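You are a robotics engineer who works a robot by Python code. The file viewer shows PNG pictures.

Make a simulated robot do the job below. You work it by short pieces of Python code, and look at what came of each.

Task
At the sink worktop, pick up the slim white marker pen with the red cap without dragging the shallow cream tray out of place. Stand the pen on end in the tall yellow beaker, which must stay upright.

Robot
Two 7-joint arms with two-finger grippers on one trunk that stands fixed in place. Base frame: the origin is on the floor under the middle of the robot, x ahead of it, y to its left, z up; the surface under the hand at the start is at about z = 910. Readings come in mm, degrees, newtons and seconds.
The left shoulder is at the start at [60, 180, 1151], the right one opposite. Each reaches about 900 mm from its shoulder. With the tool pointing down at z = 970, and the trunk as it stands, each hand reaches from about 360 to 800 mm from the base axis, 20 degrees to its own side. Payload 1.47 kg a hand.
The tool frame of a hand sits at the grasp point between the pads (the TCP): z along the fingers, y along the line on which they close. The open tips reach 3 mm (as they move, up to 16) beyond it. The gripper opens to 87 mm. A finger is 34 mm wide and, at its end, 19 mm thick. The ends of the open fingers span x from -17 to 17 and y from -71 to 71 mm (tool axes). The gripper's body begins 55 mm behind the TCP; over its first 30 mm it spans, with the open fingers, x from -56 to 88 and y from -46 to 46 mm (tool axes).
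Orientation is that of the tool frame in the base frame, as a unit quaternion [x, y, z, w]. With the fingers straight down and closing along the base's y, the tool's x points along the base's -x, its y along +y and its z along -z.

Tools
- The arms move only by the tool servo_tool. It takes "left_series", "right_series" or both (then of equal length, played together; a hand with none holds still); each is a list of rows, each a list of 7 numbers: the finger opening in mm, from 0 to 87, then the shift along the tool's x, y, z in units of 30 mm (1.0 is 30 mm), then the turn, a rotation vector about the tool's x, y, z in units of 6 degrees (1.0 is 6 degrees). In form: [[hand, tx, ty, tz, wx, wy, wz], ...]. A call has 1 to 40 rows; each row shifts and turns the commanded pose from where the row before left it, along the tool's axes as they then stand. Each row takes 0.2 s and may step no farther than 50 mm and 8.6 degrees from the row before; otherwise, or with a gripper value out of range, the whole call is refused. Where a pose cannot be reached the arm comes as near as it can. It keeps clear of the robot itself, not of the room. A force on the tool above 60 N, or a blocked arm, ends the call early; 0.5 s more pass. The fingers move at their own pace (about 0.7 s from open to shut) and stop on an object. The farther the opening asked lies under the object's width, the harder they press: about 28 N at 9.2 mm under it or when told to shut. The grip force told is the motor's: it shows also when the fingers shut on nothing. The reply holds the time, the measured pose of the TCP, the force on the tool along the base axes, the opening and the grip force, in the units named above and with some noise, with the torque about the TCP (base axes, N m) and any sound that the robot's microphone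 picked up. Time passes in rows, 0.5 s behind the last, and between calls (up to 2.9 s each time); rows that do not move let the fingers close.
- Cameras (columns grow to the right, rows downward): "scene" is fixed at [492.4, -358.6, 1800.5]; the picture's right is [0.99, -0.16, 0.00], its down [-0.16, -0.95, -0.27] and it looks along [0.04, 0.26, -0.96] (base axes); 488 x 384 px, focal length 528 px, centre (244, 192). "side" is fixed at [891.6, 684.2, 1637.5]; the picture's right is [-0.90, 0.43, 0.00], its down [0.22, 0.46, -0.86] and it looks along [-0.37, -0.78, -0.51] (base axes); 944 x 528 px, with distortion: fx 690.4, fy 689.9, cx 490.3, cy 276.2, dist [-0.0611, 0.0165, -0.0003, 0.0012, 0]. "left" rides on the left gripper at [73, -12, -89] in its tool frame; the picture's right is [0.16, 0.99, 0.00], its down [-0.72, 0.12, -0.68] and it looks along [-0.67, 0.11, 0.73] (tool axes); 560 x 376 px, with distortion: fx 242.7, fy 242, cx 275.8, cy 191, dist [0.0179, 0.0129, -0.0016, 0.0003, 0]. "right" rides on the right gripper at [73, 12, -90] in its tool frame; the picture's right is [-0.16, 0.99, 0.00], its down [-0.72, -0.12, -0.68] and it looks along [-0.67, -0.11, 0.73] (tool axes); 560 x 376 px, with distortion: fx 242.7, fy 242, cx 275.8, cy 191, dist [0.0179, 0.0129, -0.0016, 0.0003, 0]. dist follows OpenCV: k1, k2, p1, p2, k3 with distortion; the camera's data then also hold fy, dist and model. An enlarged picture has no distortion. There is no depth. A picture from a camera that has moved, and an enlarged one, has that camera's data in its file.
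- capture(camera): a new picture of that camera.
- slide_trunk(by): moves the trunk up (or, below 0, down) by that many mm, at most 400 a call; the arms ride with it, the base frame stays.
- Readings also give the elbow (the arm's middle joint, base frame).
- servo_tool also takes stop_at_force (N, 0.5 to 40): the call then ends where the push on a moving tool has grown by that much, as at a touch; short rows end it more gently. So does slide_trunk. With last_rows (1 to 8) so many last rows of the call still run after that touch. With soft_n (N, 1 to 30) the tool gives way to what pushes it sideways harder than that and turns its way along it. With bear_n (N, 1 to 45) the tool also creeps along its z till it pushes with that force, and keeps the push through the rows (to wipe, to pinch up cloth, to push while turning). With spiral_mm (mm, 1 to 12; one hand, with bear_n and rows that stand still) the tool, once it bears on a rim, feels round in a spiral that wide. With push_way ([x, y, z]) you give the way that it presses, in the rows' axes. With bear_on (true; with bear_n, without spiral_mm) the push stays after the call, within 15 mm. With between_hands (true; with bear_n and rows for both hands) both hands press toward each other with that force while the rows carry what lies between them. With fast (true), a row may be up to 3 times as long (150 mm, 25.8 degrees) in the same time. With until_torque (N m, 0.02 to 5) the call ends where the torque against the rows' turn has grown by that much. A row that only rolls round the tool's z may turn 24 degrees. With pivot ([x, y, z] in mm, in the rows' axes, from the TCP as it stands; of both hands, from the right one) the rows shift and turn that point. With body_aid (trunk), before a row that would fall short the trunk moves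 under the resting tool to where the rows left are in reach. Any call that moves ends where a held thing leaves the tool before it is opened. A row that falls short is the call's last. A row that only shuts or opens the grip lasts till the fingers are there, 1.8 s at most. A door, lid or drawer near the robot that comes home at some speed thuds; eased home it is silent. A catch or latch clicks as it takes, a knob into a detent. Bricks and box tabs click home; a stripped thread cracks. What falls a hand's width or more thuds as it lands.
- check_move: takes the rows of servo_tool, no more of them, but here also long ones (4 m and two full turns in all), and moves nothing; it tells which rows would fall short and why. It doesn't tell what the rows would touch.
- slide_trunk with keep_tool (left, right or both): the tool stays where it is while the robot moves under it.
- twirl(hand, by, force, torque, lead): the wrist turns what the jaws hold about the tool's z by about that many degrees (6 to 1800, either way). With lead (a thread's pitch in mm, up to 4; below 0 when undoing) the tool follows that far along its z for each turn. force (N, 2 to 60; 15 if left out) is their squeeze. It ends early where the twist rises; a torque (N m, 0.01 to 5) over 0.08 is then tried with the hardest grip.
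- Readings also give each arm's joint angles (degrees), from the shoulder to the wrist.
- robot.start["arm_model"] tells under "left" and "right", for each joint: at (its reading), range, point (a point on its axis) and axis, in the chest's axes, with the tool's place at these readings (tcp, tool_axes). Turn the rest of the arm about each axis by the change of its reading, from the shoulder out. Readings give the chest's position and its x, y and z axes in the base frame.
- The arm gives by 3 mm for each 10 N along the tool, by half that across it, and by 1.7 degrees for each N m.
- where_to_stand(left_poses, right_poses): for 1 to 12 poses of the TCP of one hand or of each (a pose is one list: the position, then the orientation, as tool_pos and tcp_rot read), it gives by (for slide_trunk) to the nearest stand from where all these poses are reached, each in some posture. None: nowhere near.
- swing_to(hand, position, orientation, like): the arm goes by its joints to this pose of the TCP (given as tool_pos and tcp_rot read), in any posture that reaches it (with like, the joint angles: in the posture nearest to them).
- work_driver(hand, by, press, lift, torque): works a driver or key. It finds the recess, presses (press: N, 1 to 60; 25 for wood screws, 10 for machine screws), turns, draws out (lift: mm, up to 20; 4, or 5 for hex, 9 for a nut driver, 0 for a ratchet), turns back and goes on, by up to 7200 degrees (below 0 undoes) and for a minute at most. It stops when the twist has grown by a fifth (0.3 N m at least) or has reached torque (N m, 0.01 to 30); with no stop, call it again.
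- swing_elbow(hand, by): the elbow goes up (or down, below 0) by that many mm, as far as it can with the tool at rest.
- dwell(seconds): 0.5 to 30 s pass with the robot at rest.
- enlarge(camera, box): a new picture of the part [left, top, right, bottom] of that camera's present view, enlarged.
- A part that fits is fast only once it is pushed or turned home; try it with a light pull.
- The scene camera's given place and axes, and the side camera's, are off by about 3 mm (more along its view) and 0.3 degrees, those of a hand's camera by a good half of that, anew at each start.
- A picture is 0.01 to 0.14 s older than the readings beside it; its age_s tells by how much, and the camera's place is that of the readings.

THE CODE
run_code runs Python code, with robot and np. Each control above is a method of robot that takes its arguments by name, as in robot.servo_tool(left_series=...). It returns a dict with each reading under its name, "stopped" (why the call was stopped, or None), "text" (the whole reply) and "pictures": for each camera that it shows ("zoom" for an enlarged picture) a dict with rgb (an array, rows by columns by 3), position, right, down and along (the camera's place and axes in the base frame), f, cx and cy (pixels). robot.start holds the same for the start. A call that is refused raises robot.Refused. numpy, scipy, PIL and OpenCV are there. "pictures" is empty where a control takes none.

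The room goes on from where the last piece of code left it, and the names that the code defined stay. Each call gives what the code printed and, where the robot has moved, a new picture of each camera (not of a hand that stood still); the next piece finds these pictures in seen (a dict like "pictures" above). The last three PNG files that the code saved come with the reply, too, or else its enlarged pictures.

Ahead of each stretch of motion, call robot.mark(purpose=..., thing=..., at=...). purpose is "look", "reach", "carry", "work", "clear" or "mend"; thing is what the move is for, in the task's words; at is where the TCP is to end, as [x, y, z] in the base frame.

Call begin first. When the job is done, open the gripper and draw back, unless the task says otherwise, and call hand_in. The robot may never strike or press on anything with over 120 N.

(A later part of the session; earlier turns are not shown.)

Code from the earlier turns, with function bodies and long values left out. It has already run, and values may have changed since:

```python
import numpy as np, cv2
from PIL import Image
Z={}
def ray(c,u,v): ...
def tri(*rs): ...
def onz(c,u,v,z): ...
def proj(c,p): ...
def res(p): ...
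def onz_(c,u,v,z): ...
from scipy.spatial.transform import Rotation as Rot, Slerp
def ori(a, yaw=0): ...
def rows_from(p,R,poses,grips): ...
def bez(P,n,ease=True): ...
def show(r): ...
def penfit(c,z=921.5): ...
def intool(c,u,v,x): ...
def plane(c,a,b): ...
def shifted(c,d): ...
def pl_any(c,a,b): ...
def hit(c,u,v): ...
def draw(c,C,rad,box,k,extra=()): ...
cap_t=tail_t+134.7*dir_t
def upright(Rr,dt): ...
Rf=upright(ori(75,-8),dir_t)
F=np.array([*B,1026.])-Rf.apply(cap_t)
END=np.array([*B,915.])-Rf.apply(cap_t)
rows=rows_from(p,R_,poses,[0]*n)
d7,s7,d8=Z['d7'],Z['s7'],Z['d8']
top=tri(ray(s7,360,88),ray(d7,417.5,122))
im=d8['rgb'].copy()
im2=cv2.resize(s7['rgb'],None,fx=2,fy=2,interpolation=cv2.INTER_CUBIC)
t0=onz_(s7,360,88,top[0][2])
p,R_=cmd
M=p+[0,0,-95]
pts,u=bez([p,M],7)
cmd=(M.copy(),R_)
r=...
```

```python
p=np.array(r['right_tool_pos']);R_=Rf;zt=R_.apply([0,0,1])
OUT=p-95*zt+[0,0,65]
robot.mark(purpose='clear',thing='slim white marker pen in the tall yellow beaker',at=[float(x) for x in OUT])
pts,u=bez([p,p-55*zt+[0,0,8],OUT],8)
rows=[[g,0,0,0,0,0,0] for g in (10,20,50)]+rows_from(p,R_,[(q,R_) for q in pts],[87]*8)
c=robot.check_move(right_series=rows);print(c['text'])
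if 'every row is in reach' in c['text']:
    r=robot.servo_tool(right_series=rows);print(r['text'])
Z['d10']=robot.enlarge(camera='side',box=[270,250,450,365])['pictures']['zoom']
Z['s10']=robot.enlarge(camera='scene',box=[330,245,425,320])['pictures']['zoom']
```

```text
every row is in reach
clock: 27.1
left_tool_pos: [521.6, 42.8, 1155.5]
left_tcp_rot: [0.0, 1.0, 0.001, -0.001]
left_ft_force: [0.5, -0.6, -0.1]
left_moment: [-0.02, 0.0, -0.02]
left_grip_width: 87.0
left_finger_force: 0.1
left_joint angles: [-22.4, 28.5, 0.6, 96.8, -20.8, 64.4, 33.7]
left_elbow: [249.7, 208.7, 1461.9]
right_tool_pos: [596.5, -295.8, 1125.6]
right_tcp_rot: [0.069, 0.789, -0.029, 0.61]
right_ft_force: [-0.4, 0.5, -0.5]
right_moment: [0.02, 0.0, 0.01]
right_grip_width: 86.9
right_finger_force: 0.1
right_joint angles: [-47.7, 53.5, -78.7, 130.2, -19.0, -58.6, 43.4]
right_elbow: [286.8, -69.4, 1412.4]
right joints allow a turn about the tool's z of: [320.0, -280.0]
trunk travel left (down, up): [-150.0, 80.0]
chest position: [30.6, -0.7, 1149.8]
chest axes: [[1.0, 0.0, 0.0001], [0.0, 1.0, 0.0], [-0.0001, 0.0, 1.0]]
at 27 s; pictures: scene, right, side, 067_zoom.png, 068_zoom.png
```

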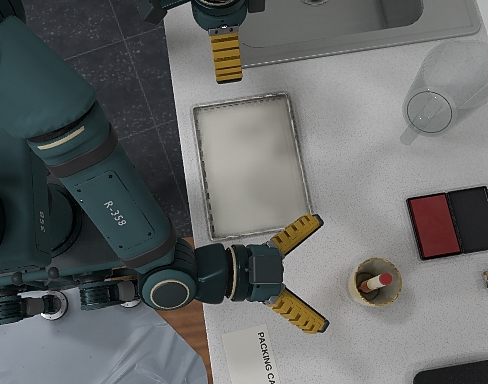

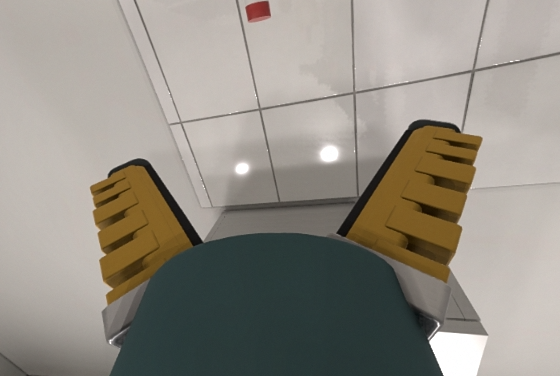

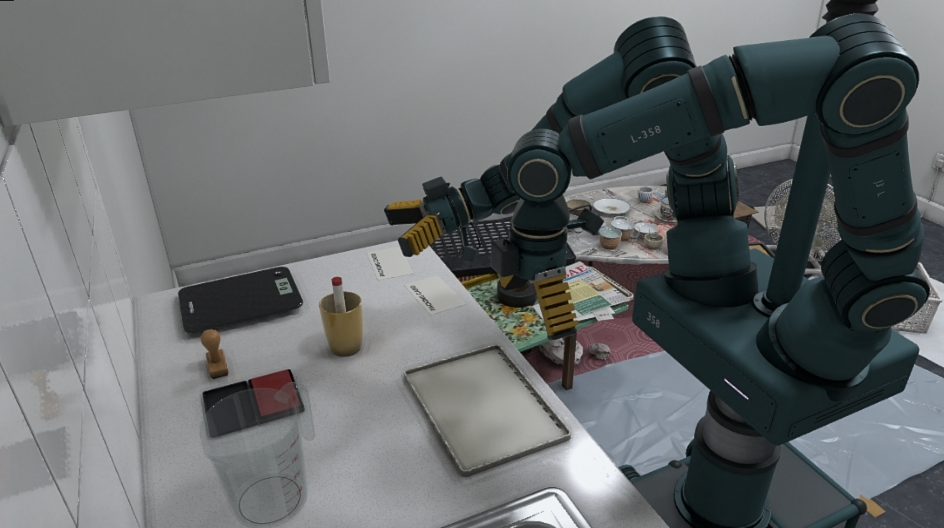

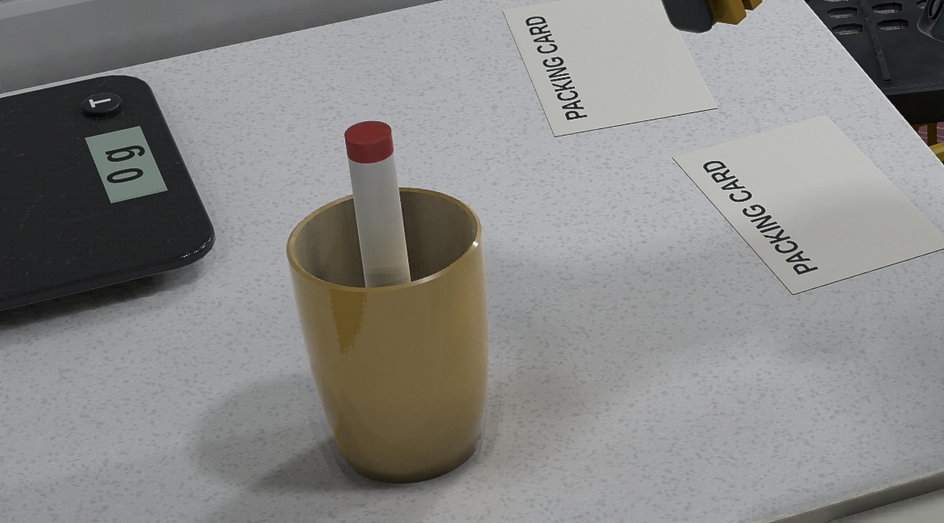

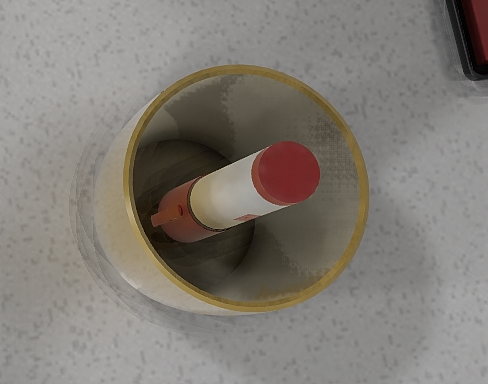

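```python
r=robot.dwell(seconds=1.5)
a=robot.enlarge(camera='side',box=[370,335,620,480])['pictures']['zoom']
b=robot.enlarge(camera='scene',box=[330,245,425,320])['pictures']['zoom']
Image.fromarray(((a['rgb'].astype(int)+Z['dt']['rgb'])//2).astype(np.uint8)).save('tray_overlay.png')
Image.fromarray(np.hstack([((b['rgb'].astype(int)+Z['sb']['rgb'])//2).astype(np.uint8),((b['rgb'].astype(int)+Z['s10']['rgb'])//2).astype(np.uint8)])).save('beaker_overlay.png')
print('pen top',tri(ray(Z['s10'],289,172),ray(Z['d10'],368,133)))
```

```text
pen top (array([ 702.9, -310.6, 1049.9]), [0.8, 0.8])
at 29 s; pictures: scene, side, tray_overlay.png, beaker_overlay.png
```

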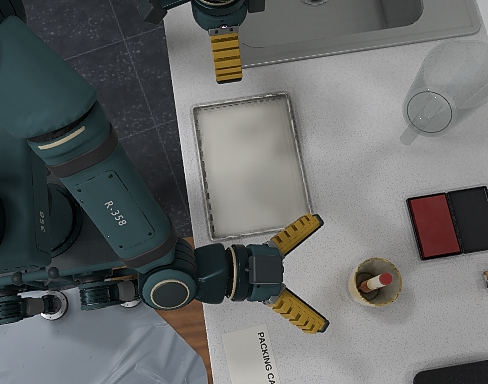

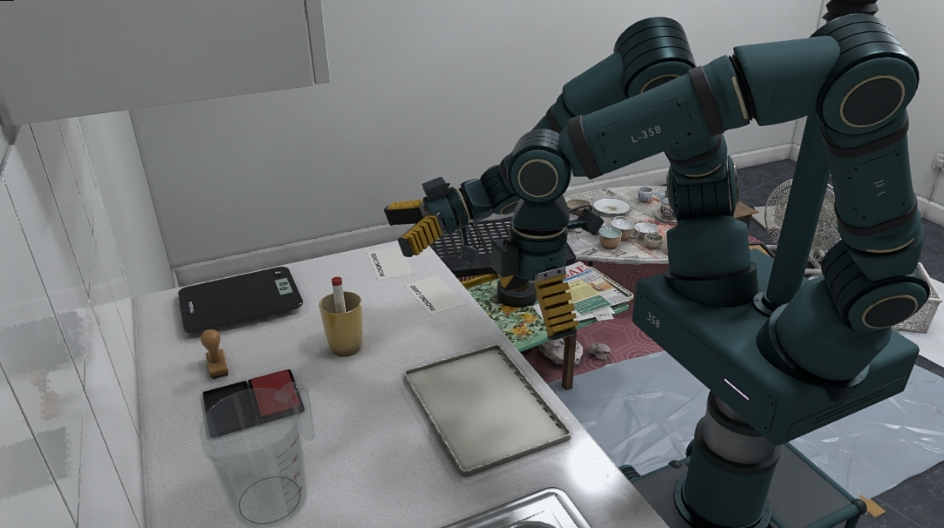

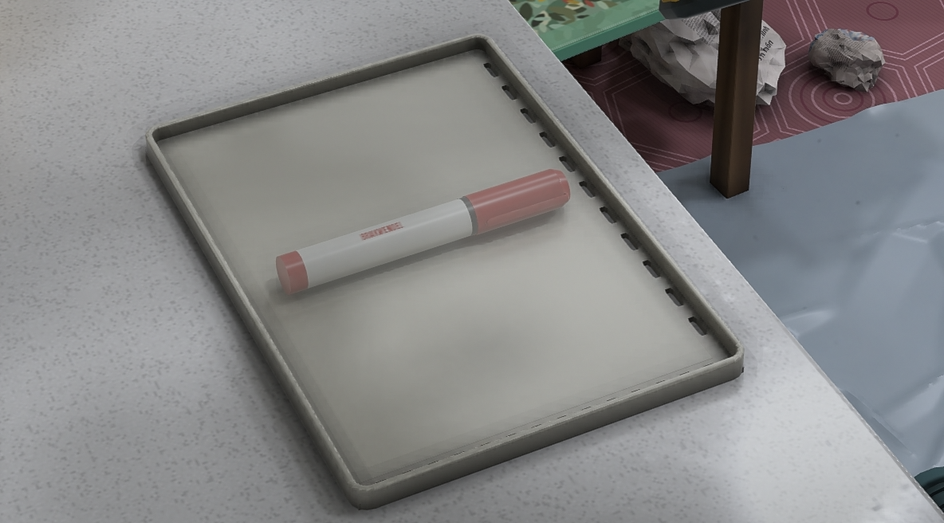

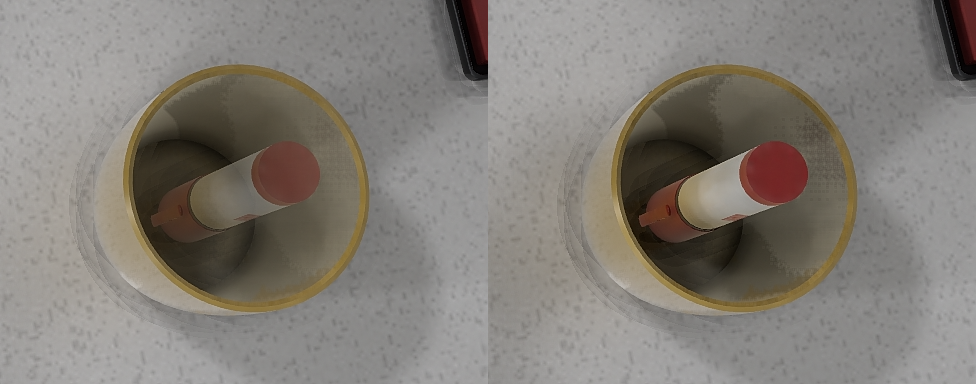

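Request:
hand_in()

```text
Handed in.
```

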